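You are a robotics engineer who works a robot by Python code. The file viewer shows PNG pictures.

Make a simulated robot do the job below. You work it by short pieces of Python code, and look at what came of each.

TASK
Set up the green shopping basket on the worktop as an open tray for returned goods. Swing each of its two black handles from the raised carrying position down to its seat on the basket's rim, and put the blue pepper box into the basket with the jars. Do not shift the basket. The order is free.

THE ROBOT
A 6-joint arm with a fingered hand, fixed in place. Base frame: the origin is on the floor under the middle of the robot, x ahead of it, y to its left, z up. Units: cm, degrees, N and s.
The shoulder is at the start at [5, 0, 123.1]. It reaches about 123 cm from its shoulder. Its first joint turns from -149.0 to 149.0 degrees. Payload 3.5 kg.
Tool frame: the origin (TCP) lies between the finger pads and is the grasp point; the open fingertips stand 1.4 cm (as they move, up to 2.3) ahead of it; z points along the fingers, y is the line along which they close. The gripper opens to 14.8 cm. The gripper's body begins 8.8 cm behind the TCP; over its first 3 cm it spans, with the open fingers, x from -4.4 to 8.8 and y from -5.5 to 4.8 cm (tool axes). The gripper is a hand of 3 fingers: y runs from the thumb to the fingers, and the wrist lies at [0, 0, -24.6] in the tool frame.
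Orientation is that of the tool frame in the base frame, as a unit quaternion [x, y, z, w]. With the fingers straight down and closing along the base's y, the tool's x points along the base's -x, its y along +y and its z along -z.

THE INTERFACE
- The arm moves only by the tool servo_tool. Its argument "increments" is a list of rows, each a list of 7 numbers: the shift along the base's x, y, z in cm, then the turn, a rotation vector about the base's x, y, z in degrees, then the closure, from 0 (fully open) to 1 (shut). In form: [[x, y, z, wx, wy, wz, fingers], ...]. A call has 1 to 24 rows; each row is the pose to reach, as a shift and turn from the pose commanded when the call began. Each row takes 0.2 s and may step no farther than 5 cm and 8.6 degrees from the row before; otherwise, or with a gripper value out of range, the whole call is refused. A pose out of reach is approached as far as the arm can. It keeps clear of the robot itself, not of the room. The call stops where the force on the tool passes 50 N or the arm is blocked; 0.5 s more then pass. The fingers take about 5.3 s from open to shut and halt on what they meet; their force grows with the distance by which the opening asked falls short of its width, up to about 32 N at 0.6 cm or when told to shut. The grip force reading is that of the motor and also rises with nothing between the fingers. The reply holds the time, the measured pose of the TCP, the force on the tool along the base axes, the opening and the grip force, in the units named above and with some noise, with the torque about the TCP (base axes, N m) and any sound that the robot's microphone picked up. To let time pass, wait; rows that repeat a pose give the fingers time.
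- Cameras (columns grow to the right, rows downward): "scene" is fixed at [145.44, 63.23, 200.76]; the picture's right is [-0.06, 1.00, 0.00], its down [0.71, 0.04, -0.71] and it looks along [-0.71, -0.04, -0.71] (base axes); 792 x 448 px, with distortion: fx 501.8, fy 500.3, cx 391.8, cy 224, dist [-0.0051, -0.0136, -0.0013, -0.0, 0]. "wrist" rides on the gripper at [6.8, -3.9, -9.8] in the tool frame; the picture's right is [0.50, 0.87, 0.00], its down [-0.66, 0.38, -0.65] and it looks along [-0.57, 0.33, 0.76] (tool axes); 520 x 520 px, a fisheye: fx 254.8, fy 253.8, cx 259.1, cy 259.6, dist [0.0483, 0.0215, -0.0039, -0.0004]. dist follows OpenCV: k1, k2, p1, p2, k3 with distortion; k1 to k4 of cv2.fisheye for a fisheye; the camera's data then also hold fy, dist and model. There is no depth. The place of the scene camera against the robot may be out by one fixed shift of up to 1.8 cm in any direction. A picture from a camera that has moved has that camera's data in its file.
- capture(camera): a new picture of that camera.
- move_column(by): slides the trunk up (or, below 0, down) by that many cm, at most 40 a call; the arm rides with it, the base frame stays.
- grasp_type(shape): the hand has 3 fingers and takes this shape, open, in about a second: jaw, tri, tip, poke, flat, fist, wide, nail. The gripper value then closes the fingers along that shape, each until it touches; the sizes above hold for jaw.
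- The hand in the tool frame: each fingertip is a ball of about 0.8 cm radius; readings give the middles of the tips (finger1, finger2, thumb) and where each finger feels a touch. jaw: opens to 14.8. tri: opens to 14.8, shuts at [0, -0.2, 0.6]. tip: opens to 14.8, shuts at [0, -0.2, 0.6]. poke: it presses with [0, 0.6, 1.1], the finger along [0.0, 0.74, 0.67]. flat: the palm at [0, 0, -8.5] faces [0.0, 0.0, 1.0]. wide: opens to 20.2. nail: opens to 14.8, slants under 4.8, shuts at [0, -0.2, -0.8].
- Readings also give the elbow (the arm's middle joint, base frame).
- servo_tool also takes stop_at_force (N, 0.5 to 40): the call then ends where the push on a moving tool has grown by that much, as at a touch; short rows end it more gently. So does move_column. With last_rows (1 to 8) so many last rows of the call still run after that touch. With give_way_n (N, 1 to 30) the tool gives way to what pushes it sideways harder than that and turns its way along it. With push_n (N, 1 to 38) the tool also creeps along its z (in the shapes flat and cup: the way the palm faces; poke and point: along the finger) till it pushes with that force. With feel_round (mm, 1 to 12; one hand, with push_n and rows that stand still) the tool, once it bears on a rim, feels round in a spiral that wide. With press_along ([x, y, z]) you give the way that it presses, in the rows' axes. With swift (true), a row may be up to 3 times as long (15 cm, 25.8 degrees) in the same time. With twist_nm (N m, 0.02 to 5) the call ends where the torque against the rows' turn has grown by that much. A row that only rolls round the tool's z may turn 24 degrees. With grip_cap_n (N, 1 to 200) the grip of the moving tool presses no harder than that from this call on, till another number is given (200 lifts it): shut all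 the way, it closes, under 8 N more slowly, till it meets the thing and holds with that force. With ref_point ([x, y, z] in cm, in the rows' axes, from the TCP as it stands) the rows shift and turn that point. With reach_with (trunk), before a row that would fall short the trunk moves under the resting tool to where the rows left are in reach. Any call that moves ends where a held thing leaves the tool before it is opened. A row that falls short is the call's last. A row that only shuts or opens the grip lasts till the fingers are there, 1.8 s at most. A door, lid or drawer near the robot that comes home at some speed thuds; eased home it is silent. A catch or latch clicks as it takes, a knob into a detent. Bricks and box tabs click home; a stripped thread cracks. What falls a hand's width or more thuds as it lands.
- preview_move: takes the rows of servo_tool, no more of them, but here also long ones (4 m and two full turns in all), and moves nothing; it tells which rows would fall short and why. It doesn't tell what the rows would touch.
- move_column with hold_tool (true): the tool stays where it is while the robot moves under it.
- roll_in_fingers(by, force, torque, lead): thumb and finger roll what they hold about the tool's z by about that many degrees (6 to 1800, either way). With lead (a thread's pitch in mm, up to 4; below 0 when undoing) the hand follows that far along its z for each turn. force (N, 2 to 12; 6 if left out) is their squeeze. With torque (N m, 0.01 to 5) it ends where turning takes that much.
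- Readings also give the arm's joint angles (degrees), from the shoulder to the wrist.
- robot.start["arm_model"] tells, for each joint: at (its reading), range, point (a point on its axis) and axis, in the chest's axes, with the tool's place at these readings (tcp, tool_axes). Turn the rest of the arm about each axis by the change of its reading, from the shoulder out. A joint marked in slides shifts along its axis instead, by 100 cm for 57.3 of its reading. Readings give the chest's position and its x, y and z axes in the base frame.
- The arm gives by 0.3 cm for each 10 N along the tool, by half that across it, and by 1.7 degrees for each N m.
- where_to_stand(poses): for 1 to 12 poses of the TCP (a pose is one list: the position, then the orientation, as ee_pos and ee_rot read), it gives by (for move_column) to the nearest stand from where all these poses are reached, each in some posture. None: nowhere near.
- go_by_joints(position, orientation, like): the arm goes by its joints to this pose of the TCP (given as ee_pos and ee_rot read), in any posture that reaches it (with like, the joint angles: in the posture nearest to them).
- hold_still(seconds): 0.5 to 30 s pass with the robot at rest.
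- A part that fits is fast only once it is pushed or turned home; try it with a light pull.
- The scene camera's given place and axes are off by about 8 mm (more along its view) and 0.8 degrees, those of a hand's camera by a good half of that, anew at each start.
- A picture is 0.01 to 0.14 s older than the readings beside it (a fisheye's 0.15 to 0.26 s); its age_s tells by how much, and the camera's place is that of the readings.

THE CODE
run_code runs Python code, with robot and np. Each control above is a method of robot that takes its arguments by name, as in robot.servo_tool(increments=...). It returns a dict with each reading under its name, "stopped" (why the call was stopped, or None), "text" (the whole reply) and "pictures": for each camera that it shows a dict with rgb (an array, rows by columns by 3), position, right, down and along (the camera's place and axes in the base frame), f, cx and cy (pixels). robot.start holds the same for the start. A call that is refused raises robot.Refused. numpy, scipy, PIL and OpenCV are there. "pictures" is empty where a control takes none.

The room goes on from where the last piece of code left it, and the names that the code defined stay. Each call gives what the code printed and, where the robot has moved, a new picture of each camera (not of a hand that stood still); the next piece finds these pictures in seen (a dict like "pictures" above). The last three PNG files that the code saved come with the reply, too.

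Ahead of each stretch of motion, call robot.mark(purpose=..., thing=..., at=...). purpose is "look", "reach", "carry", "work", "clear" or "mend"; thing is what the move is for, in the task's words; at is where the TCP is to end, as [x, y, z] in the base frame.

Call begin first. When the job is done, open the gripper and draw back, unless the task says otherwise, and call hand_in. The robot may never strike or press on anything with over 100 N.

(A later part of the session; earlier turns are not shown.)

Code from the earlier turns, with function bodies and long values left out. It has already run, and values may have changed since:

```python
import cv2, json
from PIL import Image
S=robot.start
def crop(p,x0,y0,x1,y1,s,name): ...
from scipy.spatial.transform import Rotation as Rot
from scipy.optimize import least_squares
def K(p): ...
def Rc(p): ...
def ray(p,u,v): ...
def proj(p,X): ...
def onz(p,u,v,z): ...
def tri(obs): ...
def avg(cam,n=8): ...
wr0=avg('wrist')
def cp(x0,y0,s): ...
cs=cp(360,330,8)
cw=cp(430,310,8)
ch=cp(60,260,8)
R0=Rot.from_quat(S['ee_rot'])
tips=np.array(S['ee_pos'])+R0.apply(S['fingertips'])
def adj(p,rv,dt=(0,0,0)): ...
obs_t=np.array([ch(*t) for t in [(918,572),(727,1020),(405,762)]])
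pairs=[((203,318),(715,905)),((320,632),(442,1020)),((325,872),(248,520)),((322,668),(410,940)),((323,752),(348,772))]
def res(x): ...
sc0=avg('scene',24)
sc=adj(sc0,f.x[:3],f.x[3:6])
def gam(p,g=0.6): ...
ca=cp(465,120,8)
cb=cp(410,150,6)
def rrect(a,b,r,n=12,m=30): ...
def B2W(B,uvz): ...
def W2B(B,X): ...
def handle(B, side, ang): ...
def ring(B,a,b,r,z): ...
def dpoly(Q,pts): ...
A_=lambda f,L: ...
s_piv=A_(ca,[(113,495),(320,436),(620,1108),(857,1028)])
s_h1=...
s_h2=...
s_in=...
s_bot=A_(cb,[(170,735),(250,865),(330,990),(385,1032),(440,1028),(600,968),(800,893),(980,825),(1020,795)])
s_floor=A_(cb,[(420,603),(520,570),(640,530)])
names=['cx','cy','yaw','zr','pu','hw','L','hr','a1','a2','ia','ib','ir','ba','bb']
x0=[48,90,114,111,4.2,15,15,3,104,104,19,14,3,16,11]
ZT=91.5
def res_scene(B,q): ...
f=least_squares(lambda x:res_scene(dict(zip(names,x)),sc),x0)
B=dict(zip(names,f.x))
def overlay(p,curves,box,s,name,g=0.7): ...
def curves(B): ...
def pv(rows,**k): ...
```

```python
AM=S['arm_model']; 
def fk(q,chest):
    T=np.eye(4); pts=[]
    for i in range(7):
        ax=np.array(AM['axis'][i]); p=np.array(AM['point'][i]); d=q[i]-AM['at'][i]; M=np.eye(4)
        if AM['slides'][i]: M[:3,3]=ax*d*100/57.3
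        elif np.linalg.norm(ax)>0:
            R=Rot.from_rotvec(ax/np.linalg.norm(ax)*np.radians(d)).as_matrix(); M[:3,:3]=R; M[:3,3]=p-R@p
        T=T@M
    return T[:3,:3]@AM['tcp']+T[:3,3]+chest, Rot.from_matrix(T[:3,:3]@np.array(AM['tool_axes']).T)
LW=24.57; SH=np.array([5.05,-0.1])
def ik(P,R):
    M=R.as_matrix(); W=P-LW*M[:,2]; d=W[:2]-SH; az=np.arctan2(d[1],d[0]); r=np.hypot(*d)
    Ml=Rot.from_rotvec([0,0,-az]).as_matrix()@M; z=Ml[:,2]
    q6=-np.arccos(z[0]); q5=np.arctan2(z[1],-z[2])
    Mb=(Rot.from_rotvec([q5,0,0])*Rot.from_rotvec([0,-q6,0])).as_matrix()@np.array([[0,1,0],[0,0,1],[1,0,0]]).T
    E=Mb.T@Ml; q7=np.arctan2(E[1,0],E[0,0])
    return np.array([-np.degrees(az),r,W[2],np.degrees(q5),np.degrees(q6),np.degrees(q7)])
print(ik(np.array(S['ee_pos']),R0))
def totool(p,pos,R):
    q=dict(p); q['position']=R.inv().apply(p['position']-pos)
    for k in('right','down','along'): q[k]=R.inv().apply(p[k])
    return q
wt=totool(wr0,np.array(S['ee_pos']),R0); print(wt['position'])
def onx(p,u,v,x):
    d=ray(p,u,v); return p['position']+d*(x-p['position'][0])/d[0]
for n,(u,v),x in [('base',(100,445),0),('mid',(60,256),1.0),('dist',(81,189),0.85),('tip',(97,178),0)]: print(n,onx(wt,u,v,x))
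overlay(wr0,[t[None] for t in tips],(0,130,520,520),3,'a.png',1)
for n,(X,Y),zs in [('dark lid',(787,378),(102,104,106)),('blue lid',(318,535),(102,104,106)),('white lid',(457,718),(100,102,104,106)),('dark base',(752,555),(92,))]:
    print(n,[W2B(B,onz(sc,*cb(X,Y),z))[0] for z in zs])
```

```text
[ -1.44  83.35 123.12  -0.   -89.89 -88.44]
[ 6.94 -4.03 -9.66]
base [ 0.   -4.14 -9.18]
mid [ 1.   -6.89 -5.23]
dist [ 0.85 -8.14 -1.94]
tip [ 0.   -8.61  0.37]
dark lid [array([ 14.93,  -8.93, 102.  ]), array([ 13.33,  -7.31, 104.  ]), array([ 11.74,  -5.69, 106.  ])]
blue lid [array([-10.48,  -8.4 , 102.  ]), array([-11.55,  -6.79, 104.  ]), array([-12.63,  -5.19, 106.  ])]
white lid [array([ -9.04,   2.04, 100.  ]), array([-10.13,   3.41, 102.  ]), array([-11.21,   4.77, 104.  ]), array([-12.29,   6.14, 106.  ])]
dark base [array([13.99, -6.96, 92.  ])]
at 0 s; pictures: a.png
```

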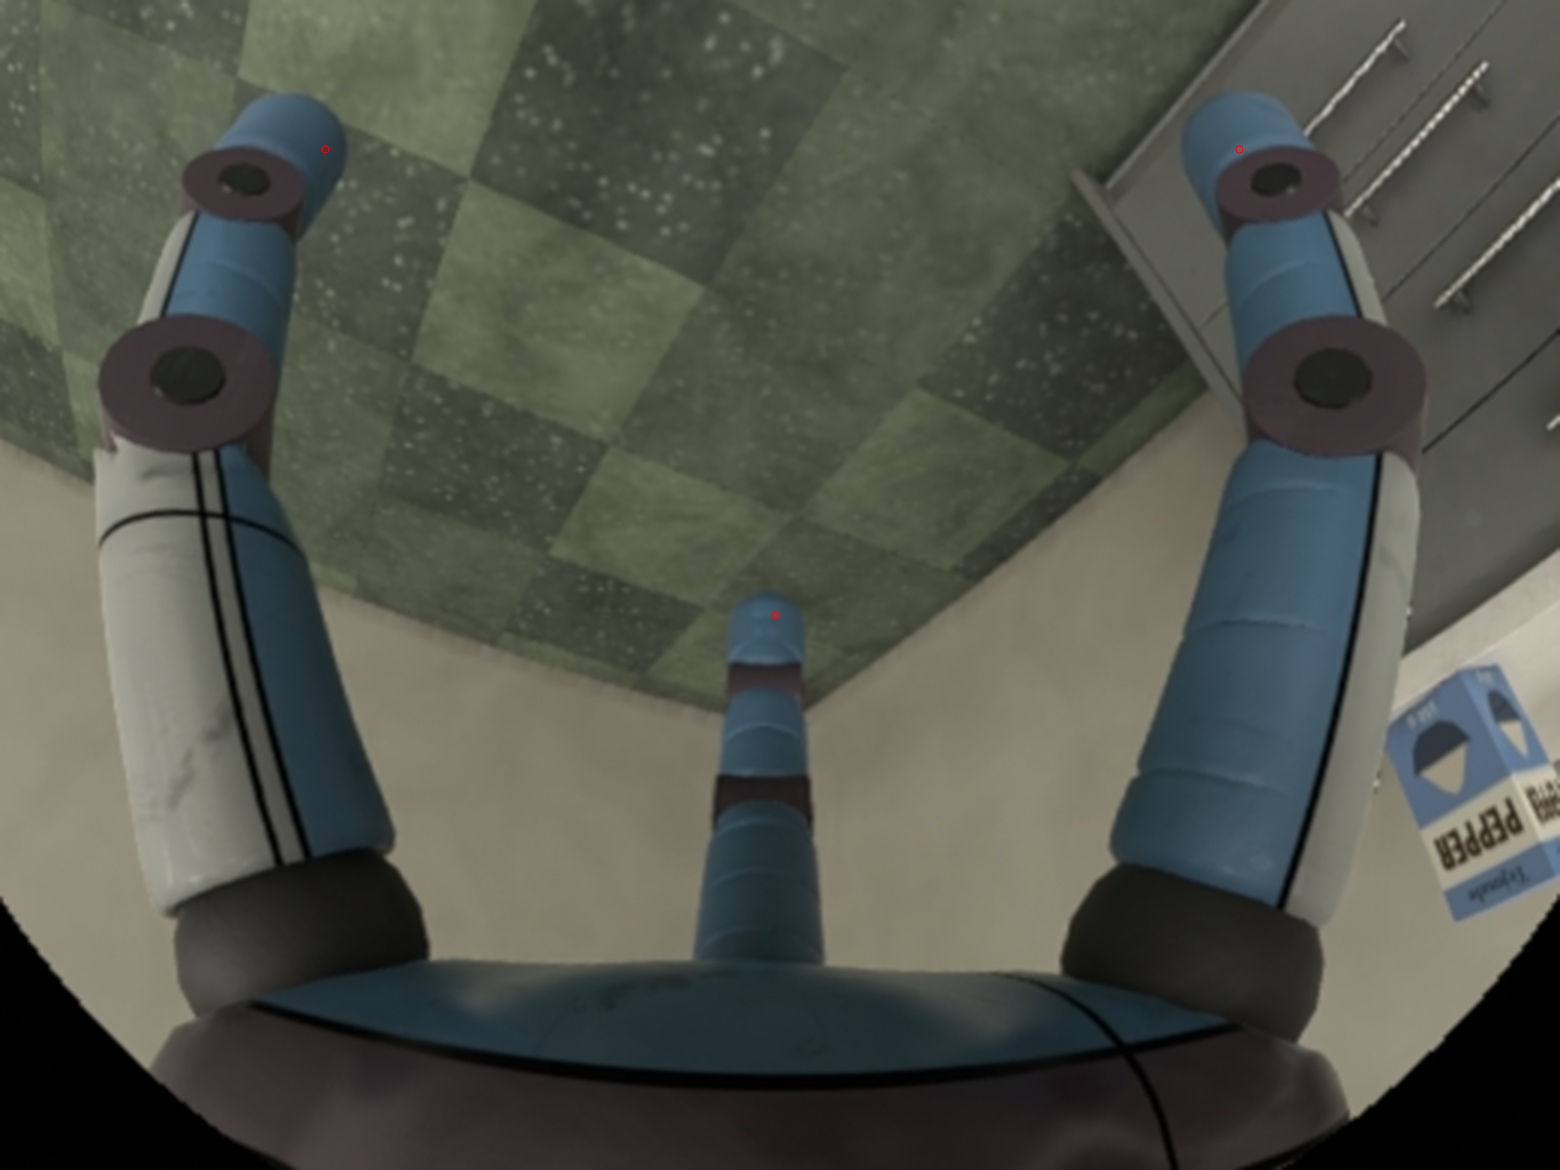

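```python
from scipy.spatial.transform import Slerp, RotationSpline
from scipy.interpolate import PchipInterpolator, CubicSpline
from scipy.optimize import brentq, fsolve
def finger2d(r):
    Ls=np.array([4.77,3.42,2.46])
    def pts(x):
        a=np.radians([x[0],x[0]-x[1],x[0]-2*x[1]]); return np.array([4.0,-9.0])+np.r_[[[0,0]],np.cumsum(np.c_[Ls*np.sin(a),Ls*np.cos(a)],0)]
    return pts(fsolve(lambda x:pts(x)[-1]-[r,0.62],[20,28]))
_fc={}
def hand(c):
    c=round(c,2)
    if c not in _fc:
        f=finger2d(8.2-7.4*c); t=np.linspace(0,3,25); g=np.c_[np.interp(t,range(4),f[:,0]),np.interp(t,range(4),f[:,1])]; rad=np.interp(t,range(4),[1.2,1.05,.9,.8]); out={}
        for n,(a,b) in dict(f1=(.866,.5),f2=(-.866,.5),th=(0,-1)).items(): out[n]=(np.c_[g[:,0]*a,g[:,0]*b,g[:,1]],rad)
        out['body']=(np.array([[0,0,-11.5],[0,0,-15],[0,0,-19],[0,0,-24.6],[6.8,-3.9,-9.8]]),np.array([5.5,5,5,7,2.5])); _fc[c]=out
    return _fc[c]
def dense(C,step=0.25):
    s=np.r_[0,np.cumsum(np.linalg.norm(np.diff(C,axis=0),axis=1))]; t=np.arange(0,s[-1],step); return np.c_[[np.interp(t,s,C[:,i]) for i in range(3)]].T
from scipy.spatial import cKDTree
def basket_pts(B):
    P=[dense(ring(B,B['ia']+d,B['ib']+d,B['ir']+d,B['zr']-h)) for d,h in[(0,0),(.7,0),(1.4,0),(1.4,.7),(1.4,1.4)]]
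    zt=B.get('zt',ZT)
    for t in np.linspace(0,1,24): P.append(dense(ring(B,B['ia']*(1-t)+B['ba']*t,B['ib']*(1-t)+B['bb']*t,3,B['zr']*(1-t)+zt*t),.7))
    return cKDTree(np.vstack(P))
def clear(P,R,c,tree,rr=0,parts=('f1','f2','th','body')):
    return {n:round(float((tree.query(P+R.apply(hand(c)[n][0]))[0]-hand(c)[n][1]-rr).min()),2) for n in parts}
def armclear(P,R,tree):
    W=P-LW*R.as_matrix()[:,2]; s=np.r_[SH,W[2]]; return round(float(tree.query(np.linspace(s,W,60))[0].min()-6),1)
def UV(B):
    a=np.radians(B['yaw']); return np.array([np.cos(a),np.sin(a),0]),np.array([np.sin(a),-np.cos(a),0]),np.array([0,0,1.])
CF=0.66
def fork(B,s,a,rho,v,off,H,lead=6,yaw=0,c=CF):
    # pose with the outer fingertip at (rho, v, off) in the handle's frame and the wrist at height H
    U,V,Z=UV(B); ar=np.radians(a); e=s*np.cos(ar)*U+np.sin(ar)*Z; n=-s*np.sin(ar)*U+np.cos(ar)*Z
    F=B2W(B,[s*B['pu'],v,B['zr']+.4])[0]+rho*e+off*n
    al=np.radians(a-lead); el=s*np.cos(al)*U+np.sin(al)*Z; r=8.2-7.4*c
    h=np.cos(np.radians(yaw))*V+np.sin(np.radians(yaw))*U
    def mk(ph):
        z=np.cos(ph)*h-np.sin(ph)*Z; x=el-(el@z)*z; x/=np.linalg.norm(x); sg=1
        if np.cross(z,x)@n<0: x=-x; sg=-1
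        R=Rot.from_matrix(np.c_[x,np.cross(z,x),z]); return F-R.apply([sg*.866*r,.5*r,.62]),R
    ph=brentq(lambda p:(lambda P,R:(P-LW*R.as_matrix()[:,2])[2]-H)(*mk(p)),-.5,1.3)
    return mk(ph)
def toj(P,R):
    W=P-LW*R.as_matrix()[:,2]; d=W[:2]-SH; az=np.arctan2(d[1],d[0]); return az,np.hypot(*d),W[2],Rot.from_rotvec([0,0,-az])*R
def fromj(az,r,H,Rl):
    R=Rot.from_rotvec([0,0,az])*Rl; return np.r_[SH+r*np.array([np.cos(az),np.sin(az)]),H]+LW*R.as_matrix()[:,2],R
H=132.1; bt=basket_pts(B)
for s in(-1,1):
  for a,rho,v,off in [(101.5,8,-26,2.3),(101.5,8,-13,2.3),(75,10,-12,1),(45,11,-11.5,0),(20,12,-12,0),(0,12,-14.4,1.25)]:
    P,R=fork(B,s,a,rho,v,off,H); print(s,a,P,ik(P,R),clear(P,R,CF,bt),clear(P,R,CF,cKDTree(dense(handle(B,s,a))),.43))
```

```text
-1 101.5 [ 29.53  74.88 120.19] [-85.54  65.84 132.1  -57.33 -63.87 -22.05] {'f1': 13.0, 'f2': 12.47, 'th': 12.4, 'body': 19.82} {'f1': 13.29, 'f2': 10.5, 'th': 11.63, 'body': 17.47}
-1 101.5 [ 41.23  80.53 120.19] [-76.72  73.25 132.1  -54.49 -56.56 -27.75] {'f1': 2.03, 'f2': 7.03, 'th': 4.97, 'body': 9.37} {'f1': 1.74, 'f2': 1.49, 'th': 1.25, 'body': 4.48}
-1 75 [ 43.77  77.4  122.02] [-74.7   70.25 132.1  -59.18 -53.19   3.15] {'f1': 4.49, 'f2': 9.68, 'th': 5.35, 'body': 9.2} {'f1': 0.7, 'f2': 0.69, 'th': 2.26, 'body': 4.04}
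-1 45 [ 46.05  73.66 120.28] [-71.46  67.92 132.1  -52.53 -52.23  29.48] {'f1': 4.52, 'f2': 7.71, 'th': 2.12, 'body': 8.59} {'f1': 0.64, 'f2': 0.49, 'th': 2.7, 'body': 3.71}
-1 20 [ 46.81  71.37 117.55] [-69.16  67.26 132.1  -43.08 -54.15  46.58] {'f1': 2.98, 'f2': 4.07, 'th': -0.64, 'body': 7.13} {'f1': 0.89, 'f2': 0.79, 'th': 2.34, 'body': 4.49}
-1 0 [ 45.08  70.29 115.47] [-69.21  66.89 132.1  -36.77 -57.69  58.86] {'f1': 1.19, 'f2': 0.86, 'th': 1.6, 'body': 7.12} {'f1': 0.4, 'f2': 0.02, 'th': 2.6, 'body': 6.97}
1 101.5 [ 27.69  78.69 120.19] [-87.3   69.53 132.1  -57.78 -65.35 171.55] {'f1': 12.47, 'f2': 13.0, 'th': 12.4, 'body': 19.82} {'f1': 10.5, 'f2': 13.29, 'th': 11.63, 'body': 16.17}
1 101.5 [ 39.39  84.35 120.19] [-78.71  76.58 132.1  -55.23 -58.19 166.18] {'f1': 7.03, 'f2': 2.03, 'th': 4.97, 'body': 9.37} {'f1': 1.49, 'f2': 1.74, 'th': 1.25, 'body': 4.33}
1 75 [ 38.52  88.28 122.02] [-80.41  79.75 132.1  -61.12 -58.14 140.94] {'f1': 9.68, 'f2': 4.49, 'th': 5.34, 'body': 9.83} {'f1': 0.69, 'f2': 0.7, 'th': 2.26, 'body': 4.04}
1 45 [ 37.    92.39 120.28] [-81.41  84.07 132.1  -56.4  -60.34 107.17] {'f1': 7.71, 'f2': 4.52, 'th': 2.12, 'body': 8.59} {'f1': 0.49, 'f2': 0.64, 'th': 2.7, 'body': 3.71}
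1 20 [ 35.69  94.41 117.55] [-81.52  86.85 132.1  -48.37 -63.03  79.41] {'f1': 4.07, 'f2': 2.98, 'th': -0.68, 'body': 7.13} {'f1': 0.79, 'f2': 0.89, 'th': 2.34, 'body': 4.49}
1 0 [ 33.77  93.73 115.47] [-81.77  86.86 132.1  -42.03 -65.7   61.03] {'f1': 0.86, 'f2': 1.19, 'th': 1.6, 'body': 7.12} {'f1': 0.02, 'f2': 0.4, 'th': 2.6, 'body': 6.97}
at 0 s; pictures: none, as the robot has not moved
```

```python
cmd={'P':np.array(S['ee_pos']),'R':R0,'c':0.}
def rows_of(path,base=None):
    b=base or cmd
    return [[*map(float,P-b['P']),*map(float,np.degrees((R*b['R'].inv()).as_rotvec())),float(np.clip(c,0,1))] for P,R,c in path]
def resample(fn,dmax=4.3,amax=7.5,cmax=0.045,ease=True,n=None):
    ts=np.linspace(0,1,201); ps=[fn(t) for t in ts]
    d=[max(np.linalg.norm(b[0]-a[0])/dmax,np.degrees((b[1]*a[1].inv()).magnitude())/amax,abs(b[2]-a[2])/cmax,1e-6) for a,b in zip(ps,ps[1:])]
    s=np.r_[0,np.cumsum(d)]; n=n or int(np.ceil(s[-1]+(1.4 if ease else 0))); w=np.ones(n)
    if ease and n>=4: w[[0,-1]]=.45; w[[1,-2]]=.85
    return [fn(t) for t in np.interp(np.cumsum(w)/w.sum()*s[-1],s,ts)]
def jpath(keys,ts=None):
    J=[toj(P,R) for P,R,c in keys]; ts=np.linspace(0,1,len(keys)) if ts is None else np.array(ts)
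    sp=PchipInterpolator(ts,[[j[0],j[1],j[2],k[2]] for j,k in zip(J,keys)])
    Q=np.array([j[3].as_quat() for j in J])
    for i in range(1,len(Q)):
        if Q[i]@Q[i-1]<0: Q[i]*=-1
    rq=PchipInterpolator(ts,Q)
    def fn(t):
        x=sp(t); return (*fromj(x[0],x[1],x[2],Rot.from_quat(rq(t))),x[3])
    return fn
log=[]
def show(r):
    print(' | '.join(l for l in r['text'].split('\n') if not l.startswith(('chest axes','elbow'))))
def go(path,**k):
    assert len(path)<=24
    r=robot.servo_tool(increments=rows_of(path),**k); log.append(r); show(r)
    P,R,c=path[-1]; print('err',np.array(r['ee_pos'])-P,np.degrees((Rot.from_quat(r['ee_rot'])*R.inv()).as_rotvec()))
    if r['stopped']: print('STOPPED',r['stopped']); cmd.update(P=np.array(r['ee_pos']),R=Rot.from_quat(r['ee_rot']),c=c)
    else: cmd.update(P=P,R=R,c=c)
    return r
def column(by,**k):
    r=robot.move_column(by=float(by),**k); log.append(r); show(r)
    if r['stopped']: print('STOPPED',r['stopped']); cmd['P']=np.r_[cmd['P'][:2],r['ee_pos'][2]]
    else: cmd['P']=cmd['P']+[0,0,by]
    return r
cur=lambda:(cmd['P'],cmd['R'],cmd['c'])
def boxpts(cx,cy,yaw,z0,a=4.45,b=2.45,h=15):
    bb=dict(cx=cx,cy=cy,yaw=yaw); P=[dense(ring(bb,a,b,.01,z),.4) for z in np.linspace(z0,z0+h,31)]+[dense(ring(bb,a-d,b-d,.01,z0+h),.4) for d in(.5,1,1.5,2)]
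    return cKDTree(np.vstack(P))
H=ik(cmd['P'],cmd['R'])[2]+9
pre=fork(B,-1,101.5,8,-24,1.0,H,yaw=14)
k0=(cmd['P']+[0,0,9],cmd['R'],0.)
path=resample(jpath([k0,(*pre,CF)])); print(len(path))
xt=boxpts(96.2,61.6,23,ZT); ht=cKDTree(np.vstack([dense(handle(B,s,101.5)) for s in(-1,1)]))
for P,R,c in path: print(P,ik(P,R),round(c,2),[min(clear(P,R,c,t).values()) for t in(bt,ht,xt)])
b0=dict(P=k0[0],R=k0[1])
print(pv(rows_of(path[::-1][::2][::-1],b0)))
```

```text
25
[ 88.38   3.91 107.56] [ -2.89  82.95 132.12  -0.44 -88.9  -87.93] 0.01 [62.44, 80.58, 48.83]
[ 88.18   7.51 107.59] [ -5.62  82.2  132.12  -1.32 -87.02 -86.93] 0.04 [59.25, 77.48, 45.11]
[ 87.75  11.73 107.67] [ -8.85  81.31 132.12  -2.4  -84.8  -85.69] 0.06 [55.45, 73.79, 40.69]
[ 87.1   15.93 107.8 ] [-12.09  80.41 132.12  -3.56 -82.57 -84.38] 0.09 [51.63, 69.65, 36.34]
[ 86.25  20.08 107.98] [-15.34  79.52 132.12  -4.8  -80.34 -82.99] 0.12 [47.39, 65.17, 32.11]
[ 85.18  24.18 108.21] [-18.61  78.62 132.12  -6.11 -78.1  -81.53] 0.14 [43.07, 60.68, 28.05]
[ 83.89  28.22 108.5 ] [-21.89  77.72 132.12  -7.52 -75.87 -79.98] 0.17 [38.85, 56.22, 24.3]
[ 82.39  32.17 108.83] [-25.18  76.81 132.12  -9.02 -73.66 -78.35] 0.2 [34.69, 51.78, 21.0]
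[ 80.68  36.04 109.22] [-28.47  75.9  132.12 -10.61 -71.47 -76.61] 0.23 [30.46, 47.39, 18.29]
[ 78.76  39.8  109.66] [-31.78  74.99 132.12 -12.31 -69.31 -74.78] 0.26 [26.32, 43.08, 16.5]
[ 76.63  43.44 110.16] [-35.09  74.08 132.12 -14.13 -67.2  -72.83] 0.28 [22.27, 38.86, 15.89]
[ 74.31  46.95 110.7 ] [-38.41  73.16 132.12 -16.05 -65.13 -70.78] 0.31 [18.36, 34.78, 16.68]
[ 71.78  50.31 111.29] [-41.74  72.25 132.12 -18.1  -63.13 -68.6 ] 0.34 [14.63, 30.89, 18.2]
[ 69.07  53.51 111.92] [-45.07  71.33 132.12 -20.28 -61.2  -66.3 ] 0.37 [11.14, 27.24, 20.33]
[ 66.18  56.54 112.6 ] [-48.41  70.41 132.12 -22.58 -59.35 -63.88] 0.4 [8.0, 23.93, 23.28]
[ 63.11  59.39 113.32] [-51.75  69.49 132.12 -25.02 -57.59 -61.32] 0.42 [4.74, 21.06, 26.44]
[ 59.88  62.04 114.08] [-55.1   68.57 132.12 -27.59 -55.93 -58.63] 0.45 [1.67, 17.78, 29.09]
[ 56.5   64.48 114.87] [-58.46  67.64 132.12 -30.29 -54.38 -55.82] 0.48 [-0.46, 14.67, 32.3]
[ 52.98  66.7  115.7 ] [-61.83  66.71 132.12 -33.13 -52.95 -52.87] 0.51 [-0.65, 12.13, 35.89]
[ 49.33  68.7  116.55] [-65.2   65.78 132.12 -36.08 -51.65 -49.8 ] 0.54 [-0.67, 8.95, 39.77]
[ 45.57  70.46 117.42] [-68.59  64.85 132.12 -39.16 -50.49 -46.62] 0.57 [1.14, 5.84, 43.83]
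[ 41.71  71.98 118.31] [-71.99  63.92 132.12 -42.33 -49.47 -43.34] 0.59 [3.45, 3.94, 47.98]
[ 37.76  73.24 119.22] [-75.4   62.98 132.12 -45.6  -48.61 -39.96] 0.62 [5.78, 4.59, 52.26]
[ 34.35  74.12 120.01] [-78.31  62.17 132.12 -48.44 -47.99 -37.04] 0.65 [8.25, 7.13, 55.89]
[ 32.53  74.51 120.43] [-79.86  61.75 132.12 -49.96 -47.72 -35.48] 0.66 [9.65, 8.76, 57.76]
every row is in reach
fingertips at the last pose, as now bent (base frame): [[28.0, 75.2, 104.5], [32.2, 80.6, 117.0], [38.4, 68.9, 111.9]]
at 0 s; pictures: scene, wrist
```

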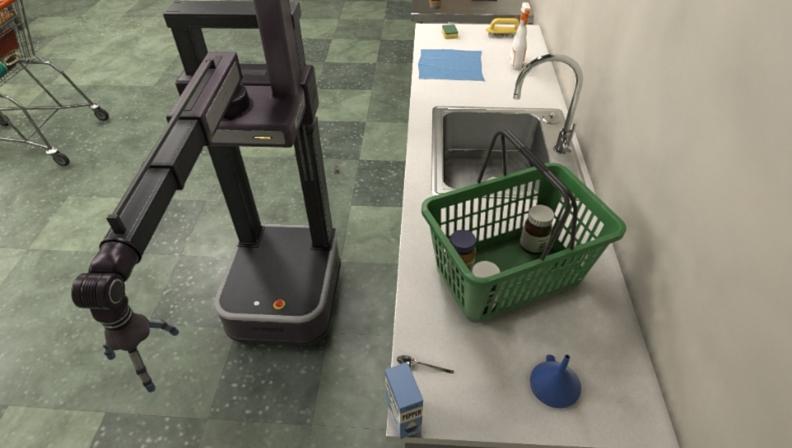

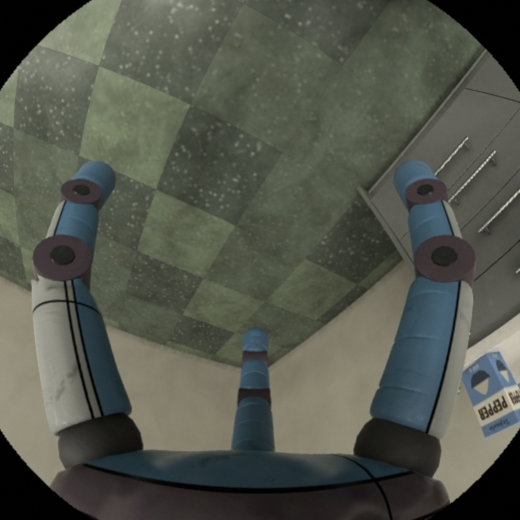

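```python
j0=toj(*k0[:2]); j1=toj(*pre); sl=Slerp([0,1],Rot.concatenate([j0[3],j1[3]]))
km=(*fromj(np.radians(42),62,H,sl(.68)),0.42); km2=(*fromj(np.radians(66),56.5,H,sl(.93)),0.6)
fn1=jpath([k0,km,km2,(*pre,CF)],[0,.52,.81,1])
path=resample(fn1); print(len(path))
cl=[[min(clear(P,R,c,t).values()) for t in(bt,ht,xt)] for P,R,c in path]; print(np.array(cl).T)
pa=resample(lambda t:fn1(t*.52)); print(len(pa),pv(rows_of(pa,b0)))
if np.min(cl)>4.5:
    robot.mark(purpose='reach',thing='near black handle',at=[float(v) for v in fork(B,-1,101.5,8,-13,2,H,yaw=14)[0]])
    column(9); r=go(pa)
    w1=avg('wrist'); s1=avg('scene'); r1=r
```

```text
24
[[62.3  58.91 54.59 49.68 44.98 40.54 36.4  32.6  29.19 25.61 22.03 18.71
  15.8  13.46 10.63  8.03  5.69  4.53  4.94  6.35  7.16  8.23  9.15  9.65]
 [80.44 77.08 72.14 67.03 62.09 57.34 52.82 48.55 44.54 40.82 37.42 34.36
  31.7  29.07 26.17 23.63 20.79 17.51 14.42 11.61  9.2   7.8   8.07  8.76]
 [48.96 45.41 41.3  37.4  33.8  30.61 27.97 25.93 24.56 24.1  24.59 25.9
  27.85 30.14 32.96 36.15 38.76 41.59 44.57 47.52 50.54 53.64 56.36 57.76]]
13 every row is in reach
fingertips at the last pose, as now bent (base frame): [[61.7, 45.4, 99.2], [71.5, 49.7, 108.6], [70.1, 35.9, 105.6]]
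time_s: 1.6 | ee_pos: [88.27, 2.02, 107.57] | ee_rot: [0.001, 1.0, 0.0, 0.001] | ft_force: [-0.3, 0.7, -1.1] | torque: [-0.04, 0.03, 0.0] | gripper_width: 14.79 | gripper_force: 0.0 | shape: jaw | fingertips: [[7.15, 4.11, 0.62], [-7.17, 4.07, 0.63], [-0.04, -8.17, 0.68]] | joint angles: [-1.4, 0.0, 9.9, 12.6, 0.0, -89.9, -88.6] | trunk travel left (down, up): [-83.6, 13.4] | chest position: [-0.04, 0.12, 132.18]
time_s: 4.9 | ee_pos: [67.39, 43.84, 113.91] | ee_rot: [-0.161, 0.919, -0.014, 0.36] | ft_force: [0.4, -0.3, -0.4] | torque: [0.01, 0.01, 0.03] | gripper_width: 8.46 | gripper_force: 0.1 | shape: jaw | fingertips: [[4.41, 2.57, 0.54], [-4.4, 2.58, 0.56], [-0.04, -5.13, 0.54]] | joint angles: [-42.2, 0.0, 4.0, 6.3, -27.2, -56.4, -59.3] | joints allow a turn about the tool's z of: [0.0, 0.0] | trunk travel left (down, up): [-83.6, 13.4] | chest position: [-0.05, 0.13, 132.21]
err [-0.09  0.23 -0.01] [-0.24 -0.06  0.23]
at 5 s; pictures: scene, wrist
```

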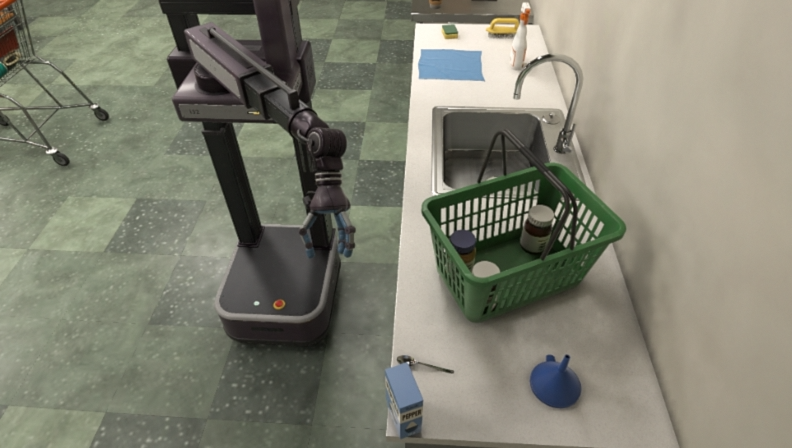

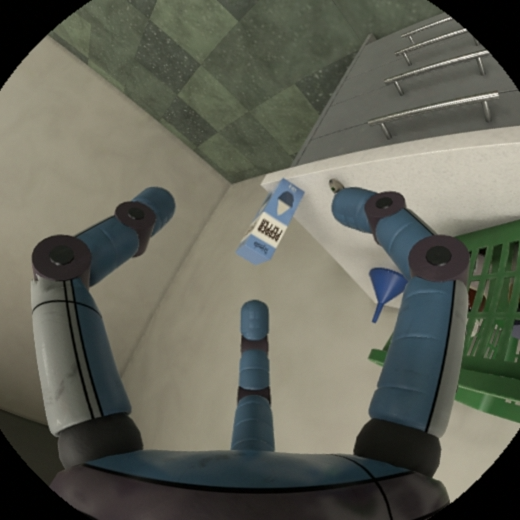

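```python
crop(w1,220,160,330,280,9,'a.png')
crop(gam(w1,.8),320,170,520,430,5,'b.png')
crop(gam(s1,.8),280,180,380,270,10,'c.png')
print({k:v for k,v in w1.items() if k!='rgb'})
```

```text
{'position': array([ 57.24,  36.96, 117.35]), 'right': array([-0.59,  0.67, -0.45]), 'down': array([-0.09,  0.5 ,  0.86]), 'along': array([ 0.8 ,  0.55, -0.24]), 'f': 254.8, 'cx': 259.1, 'cy': 259.6, 'fy': 253.8, 'dist': array([ 0.05,  0.02, -0.  , -0.  ]), 'model': 'fisheye', 'age_s': 0.186}
at 5 s; pictures: a.png, b.png, c.png
```

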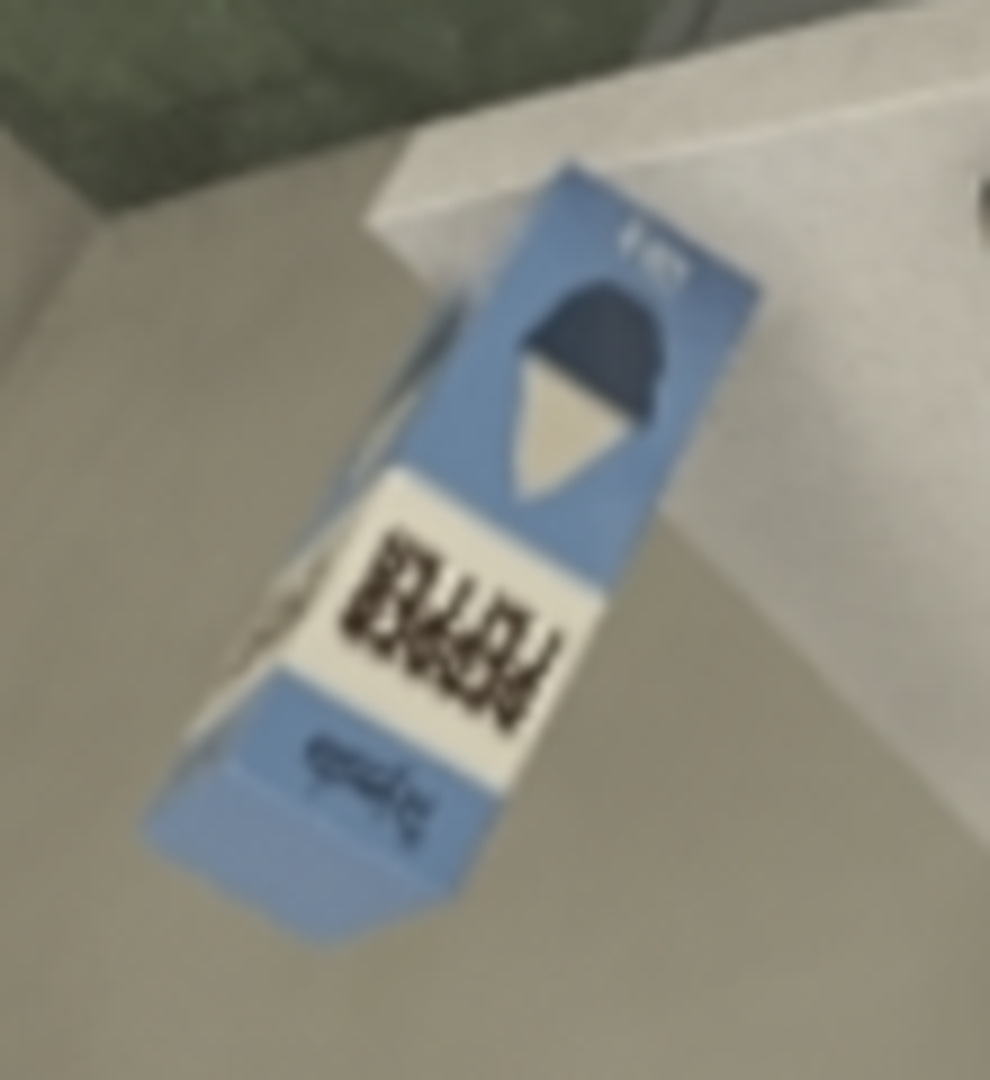

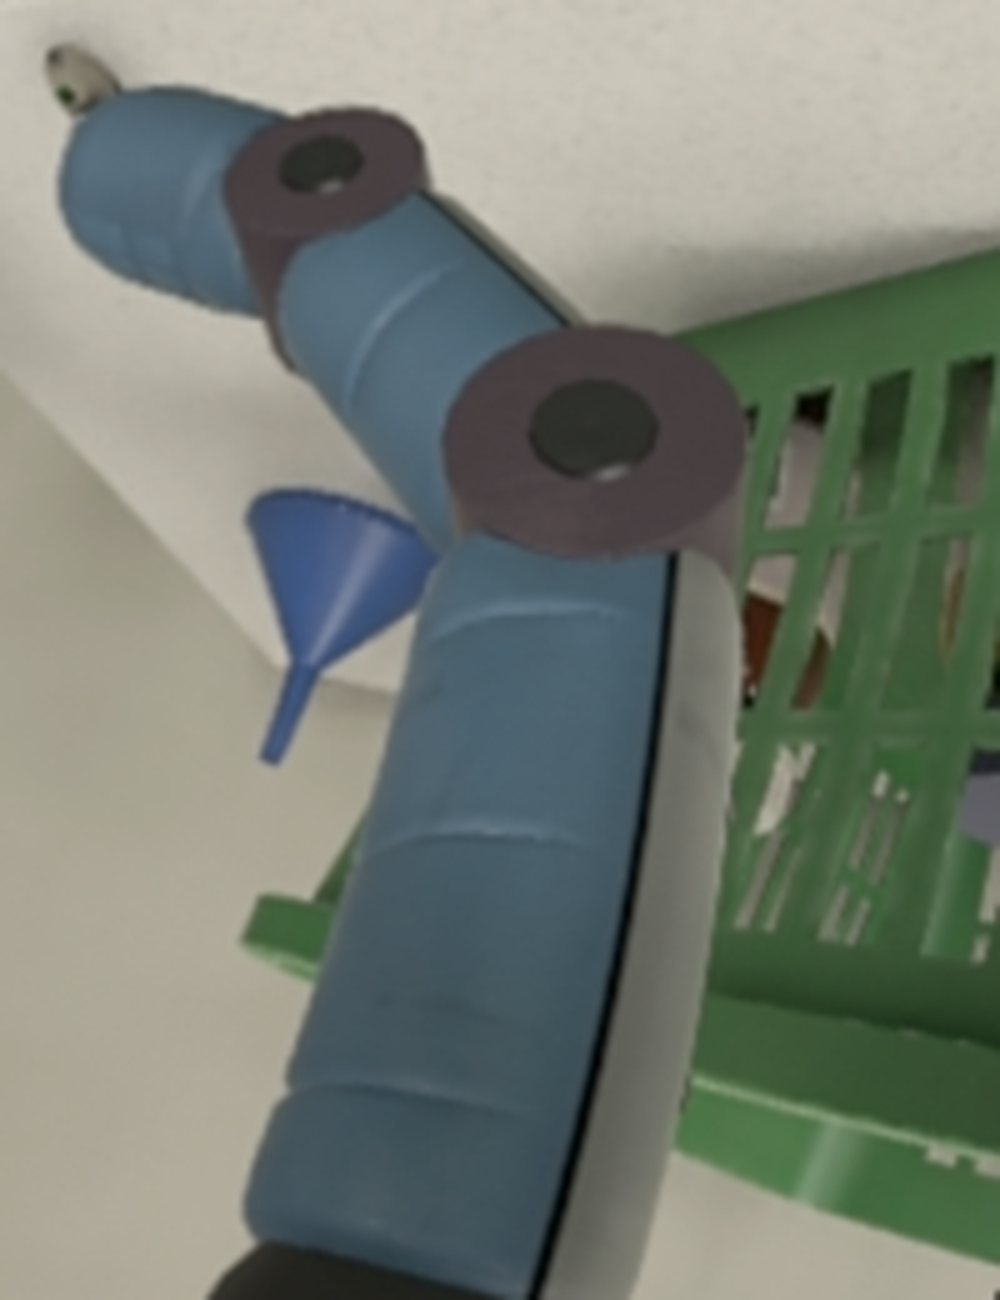

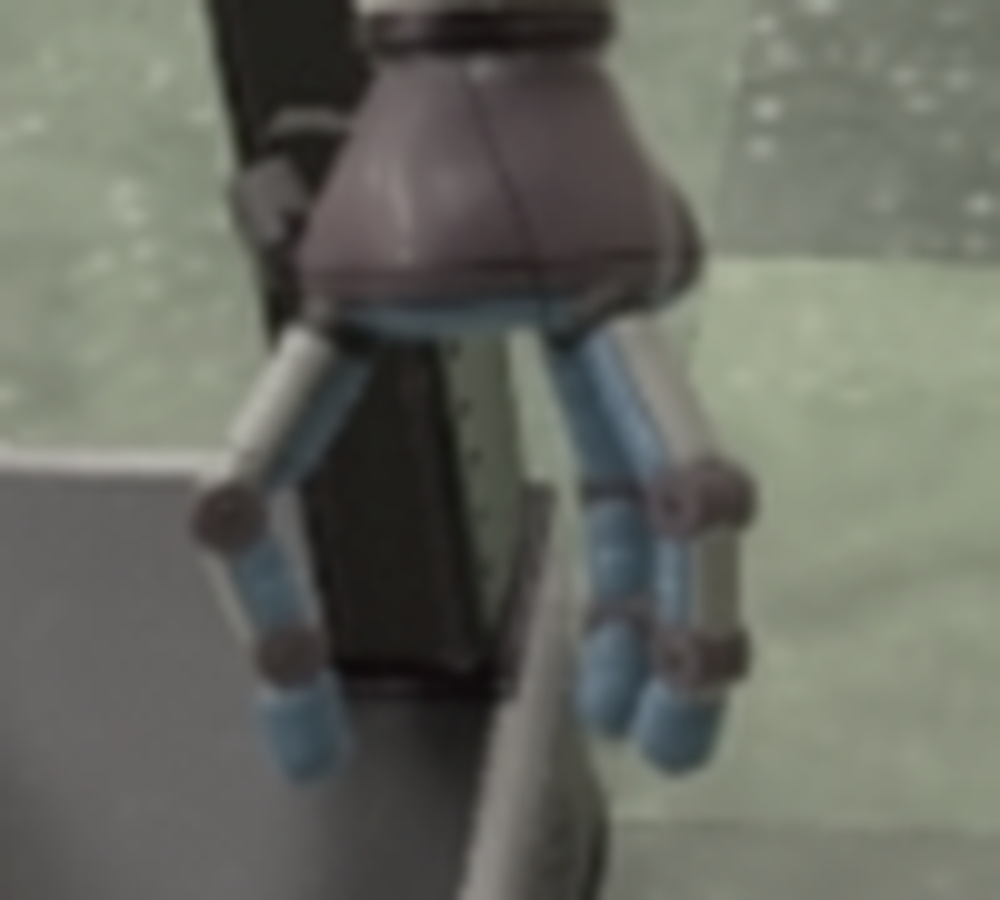

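```python
def adjw(p,x): return adj(p,x[:3],Rc(p).T@x[3:6])
def tipsW(r): return np.array(r['ee_pos'])+Rot.from_quat(r['ee_rot']).apply(r['fingertips'])
c1=cp(220,160,9); c2=cp(320,170,5); c3=cp(280,180,10); c4=cp(0,130,3)
G=dict(B); G.update(zt=91.5,xc=96.2,yc=61.6,xyaw=23,xa=4.4,xb=2.4,xh=15,h1=7.8,h2=12.6,fx=88,fy=97,fz=103,tx=100.7,ty=58.3,ty2=120.6,tx2=99.5)
for i in range(6): G['s%d'%i]=0.; G['w%d'%i]=0.
def bc(G,n,h):
    su,sv=dict(A=(-1,1),B=(-1,-1),C=(1,-1),D=(1,1))[n]
    return B2W(dict(cx=G['xc'],cy=G['yc'],yaw=G['xyaw']),[su*G['xa'],sv*G['xb'],G['zt']+(G[h] if h else 0)])[0]
OB=[] # (picture, function of G, pixel, sigma)
for p,c,L in [(sc0,cs,[('A','xh',203,318),('B','xh',378,260),('C','xh',505,558),('D','xh',320,632),('D',0,325,872),('D','h2',322,668),('D','h1',323,752),('C','h1',497,690),('C','h2',502,610)]),
  (wr0,cw,[('A','xh',715,905),('D','xh',442,1020),('D','h2',410,940),('D','h1',348,772),('A',0,450,350),('B',0,553,332),('A','h1',588,625),('A','h2',672,806)]),
  (w1,c1,[('A',0,570,160),('B',0,765,288),('A','h1',395,462),('B','h1',607,598),('A','h2',275,660),('B','h2',503,797),('A','xh',218,755),('B','xh',455,895),('D','xh',138,832),('C','xh',322,952)])]:
    for n,h,X,Y in L: OB.append((p,(lambda G,n=n,h=h:bc(G,n,h)),c(X,Y),.6))
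fun=lambda G:[G['fx'],G['fy'],G['fz']]; cor=lambda G:[G['tx'],G['ty'],G['zt']]
OB+=[(sc0,fun,(1135/2-.25,713/2-.25),.7),(w1,fun,c2(270,762),.7),(sc0,cor,cs(207,848),.7),(w1,cor,c1(365,222),.7)]
for t,o in zip(tips,obs_t): OB.append((sc0,(lambda G,t=t:t),o,.9))
for t,o in zip(tipsW(r1),[(612,708),(677,738),(306,748)]): OB.append((sc0,(lambda G,t=t:t),c3(*o),.9))
for t,o in zip(tips,[(1238,148),(765,630),(290,150)]): OB.append((wr0,(lambda G,t=t:t),c4(*o),2.5))
for t,o in zip(tipsW(r1),[(350,206),(254.5,313),(156.5,205)]): OB.append((w1,(lambda G,t=t:t),o,2.5))
CU=[] # (picture, curve function, pixels, sigma)
def cam(p,G): return adjw(p,np.array([G['w%d'%i] for i in range(6)])) if p['model']=='fisheye' else adj(p,[G['s%d'%i] for i in range(3)],[G['s%d'%i] for i in range(3,6)])
def resall(G):
    r=[]
    for p,f,o,s in OB: r+=list((proj(cam(p,G),f(G))[0]-o)/s)
    for p,f,o,s in CU: r+=list(np.array(dpoly(proj(cam(p,G),f(G)),o))/s)
    r+=list(np.array(res_scene(G,cam(sc0,G)))/.6)
    r+=[G['s%d'%i]/.5 for i in range(3)]+[G['s%d'%i]/1.0 for i in range(3,6)]+[G['w%d'%i]/.35 for i in range(3)]+[G['w%d'%i]/.3 for i in range(3,6)]
    return np.array(r)
def solve():
    global G,B,sc
    ks=[k for k in G if k not in('ty2','tx2')]
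    f=least_squares(lambda x:resall({**G,**dict(zip(ks,x))}),[G[k] for k in ks],loss='soft_l1',f_scale=1.5)
    G={**G,**dict(zip(ks,map(float,f.x)))}; B=G; sc=cam(sc0,G); sd=np.sqrt(np.diag(np.linalg.pinv(f.jac.T@f.jac)))
    print(' '.join('%s=%.2f(%.2f)'%(k,G[k],s) for k,s in zip(ks,sd)),np.std(f.fun)); return f
f=solve(); print(f.fun[:2*len(OB)].reshape(-1,2).T)
overlay(cam(w1,G),[dense(c) for c in curves(G)]+[dense(ring(G,G['ia']+1.4,G['ib']+1.4,G['ir']+1.4,G['zr']))],(260,160,520,520),3,'a.png')
wt=totool(cam(w1,G),np.array(r1['ee_pos']),Rot.from_quat(r1['ee_rot'])); print(wt['position'])
for n,(u,v),x in [('base',(100,445),0),('mid',(62,255),1.1),('dist open',(81,189),0.95),('dist',(134,212),0.95),('tip',(156.5,205),0)]: print(n,onx(wt,u,v,x))
```

```text
cx=53.47(0.30) cy=88.50(0.29) yaw=116.06(0.29) zr=114.00(0.25) pu=3.98(0.08) hw=14.40(0.11) L=17.13(0.17) hr=3.61(0.29) a1=101.20(0.69) a2=101.80(0.51) ia=20.30(0.18) ib=13.77(0.12) ir=3.02(0.40) ba=17.43(0.23) bb=10.95(0.16) zt=91.13(0.14) xc=95.77(0.17) yc=61.47(0.11) xyaw=23.35(0.44) xa=4.42(0.04) xb=2.44(0.03) xh=14.87(0.10) h1=7.90(0.09) h2=12.60(0.09) fx=86.25(0.27) fy=96.12(0.27) fz=103.76(0.23) tx=100.22(0.21) ty=57.90(0.16) s0=-0.03(0.23) w0=-0.10(0.22) s1=0.62(0.27) w1=0.15(0.16) s2=-0.22(0.15) w2=-0.07(0.11) s3=-1.29(0.51) w3=0.42(0.08) s4=-0.10(0.50) w4=-0.15(0.08) s5=-0.78(0.43) w5=0.51(0.10) 0.8817222645230194
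[[-0.47  0.03  0.47  0.14 -1.   -0.29 -0.53  0.23  0.45 -0.88 -0.4  -0.04
  -0.39 -0.15  0.72  0.17 -0.12 -0.6  -0.41  0.05 -0.02  1.39  0.03  1.38
  -0.87 -0.14  0.79 -0.15  0.19  0.09 -0.35 -0.24 -0.55  0.95  0.44  0.18
   0.78 -0.18 -0.65 -0.54  0.69  0.81  0.09]
 [ 0.13 -0.    1.13 -0.61  0.52  0.42 -0.31 -0.68 -1.04 -1.43  0.43 -0.2
   0.27 -0.28  0.23  0.39  0.26 -0.47 -0.51 -0.12 -1.04  0.7  -0.29  2.24
   0.66  0.9  -1.21  0.26  0.29 -0.24  0.25  0.58  0.25  0.7  -0.49 -0.13
  -0.19 -0.18 -0.24  0.49 -0.92 -0.92 -0.06]]
[ 6.85 -3.64 -9.44]
base [ 0.   -3.79 -8.95]
mid [ 1.1  -6.44 -5.06]
dist open [ 0.95 -7.71 -1.89]
dist [ 0.95 -5.48 -1.89]
tip [ 0.   -5.13  0.46]
at 5 s; pictures: a.png
```

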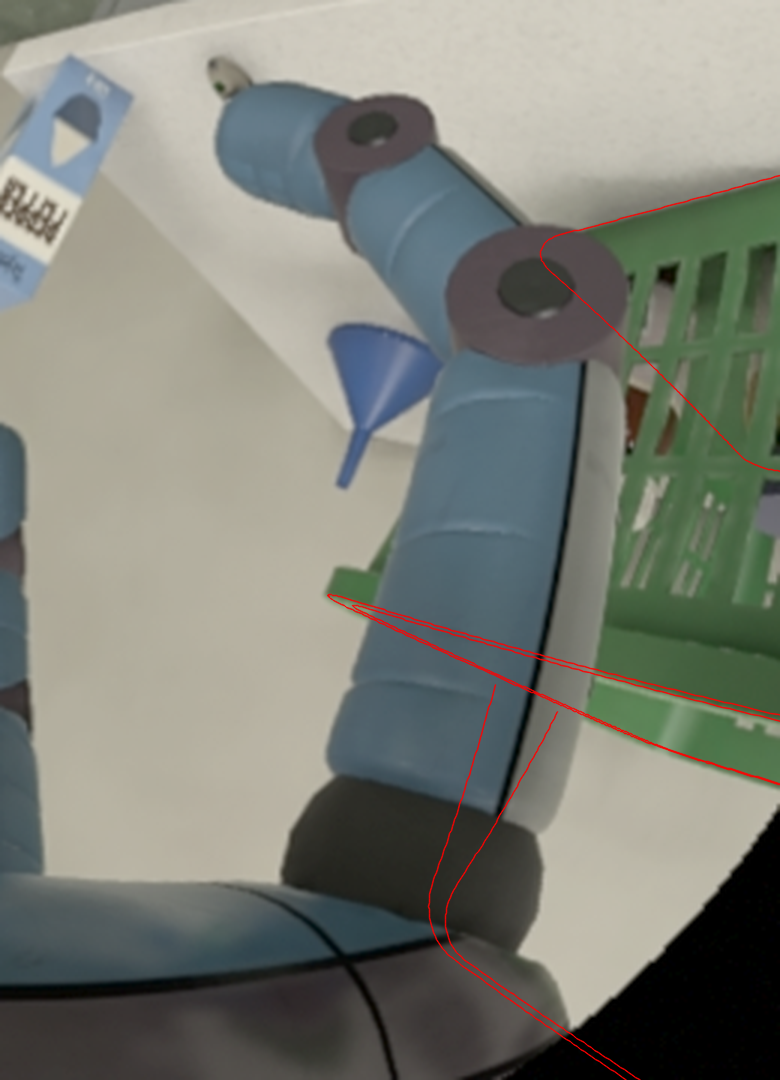

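```python
FT={8.2:[(3.7,-9),(6.45,-5.05),(7.7,-1.9),(8.2,.62)],5.1:[(3.7,-9),(6.45,-5.05),(5.48,-1.9),(5.1,.54)],0.8:[(3.7,-9),(4.5,-4.3),(2.1,-1.7),(.8,.6)]}
def finger2d(r):
    ks=sorted(FT); A=np.array([FT[k] for k in ks]).reshape(len(ks),-1); return np.array([np.interp(r,ks,A[:,i]) for i in range(8)]).reshape(4,2)
_fc.clear(); bt=basket_pts(B); ht=cKDTree(np.vstack([dense(handle(B,s,101.5)) for s in(-1,1)]))
pre=fork(B,-1,101.5,8,-23,0.3,H,yaw=14)
km2=(*fromj(np.radians(66),56,H,sl(.93)),0.6)
pb=resample(jpath([cur(),km2,(*pre,CF)],[0,.6,1])); cl=[[min(clear(P,R,c,t).values()) for t in(bt,ht)] for P,R,c in pb]; print(np.array(cl).T)
t=pv(rows_of(pb)); print(t)
if np.min(cl)>4 and t.startswith('every'):
    r2=go(pb); w2=avg('wrist'); s2=avg('scene')
    overlay(cam(w2,G),[dense(c) for c in curves(G)]+[t[None] for t in tipsW(r2)],(0,0,520,520),2.5,'a.png')
    crop(gam(s2,.8),400,120,520,230,9,'b.png')
```

```text
[[17.5  15.57 13.48 10.98  8.23  6.06  4.96  5.3   6.57  7.28  8.1   8.75
   9.08]
 [32.94 31.2  28.64 26.05 23.68 20.83 18.01 14.98 12.    9.45  7.74  7.47
   7.85]]
every row is in reach
fingertips at the last pose, as now bent (base frame): [[30.8, 74.2, 115.8], [33.4, 77.7, 123.5], [37.3, 70.5, 120.3]]
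time_s: 8.1 | ee_pos: [33.35, 73.84, 120.19] | ee_rot: [-0.337, 0.794, 0.147, 0.484] | ft_force: [0.4, -0.2, 0.8] | torque: [0.0, 0.01, -0.04] | gripper_width: 5.02 | gripper_force: 0.0 | shape: jaw | fingertips: [[2.9, 1.72, 0.52], [-2.97, 1.8, 0.56], [-0.02, -3.25, 0.6]] | joint angles: [-78.8, 0.0, 3.9, 6.0, -48.3, -47.2, -37.3] | joints allow a turn about the tool's z of: [210.0, -130.0] | trunk travel left (down, up): [-83.6, 13.4] | chest position: [-0.05, 0.11, 132.18]
err [-0.21  0.01  0.05] [-0.07 -0.01 -0.13]
at 8 s; pictures: scene, wrist, a.png, b.png
```

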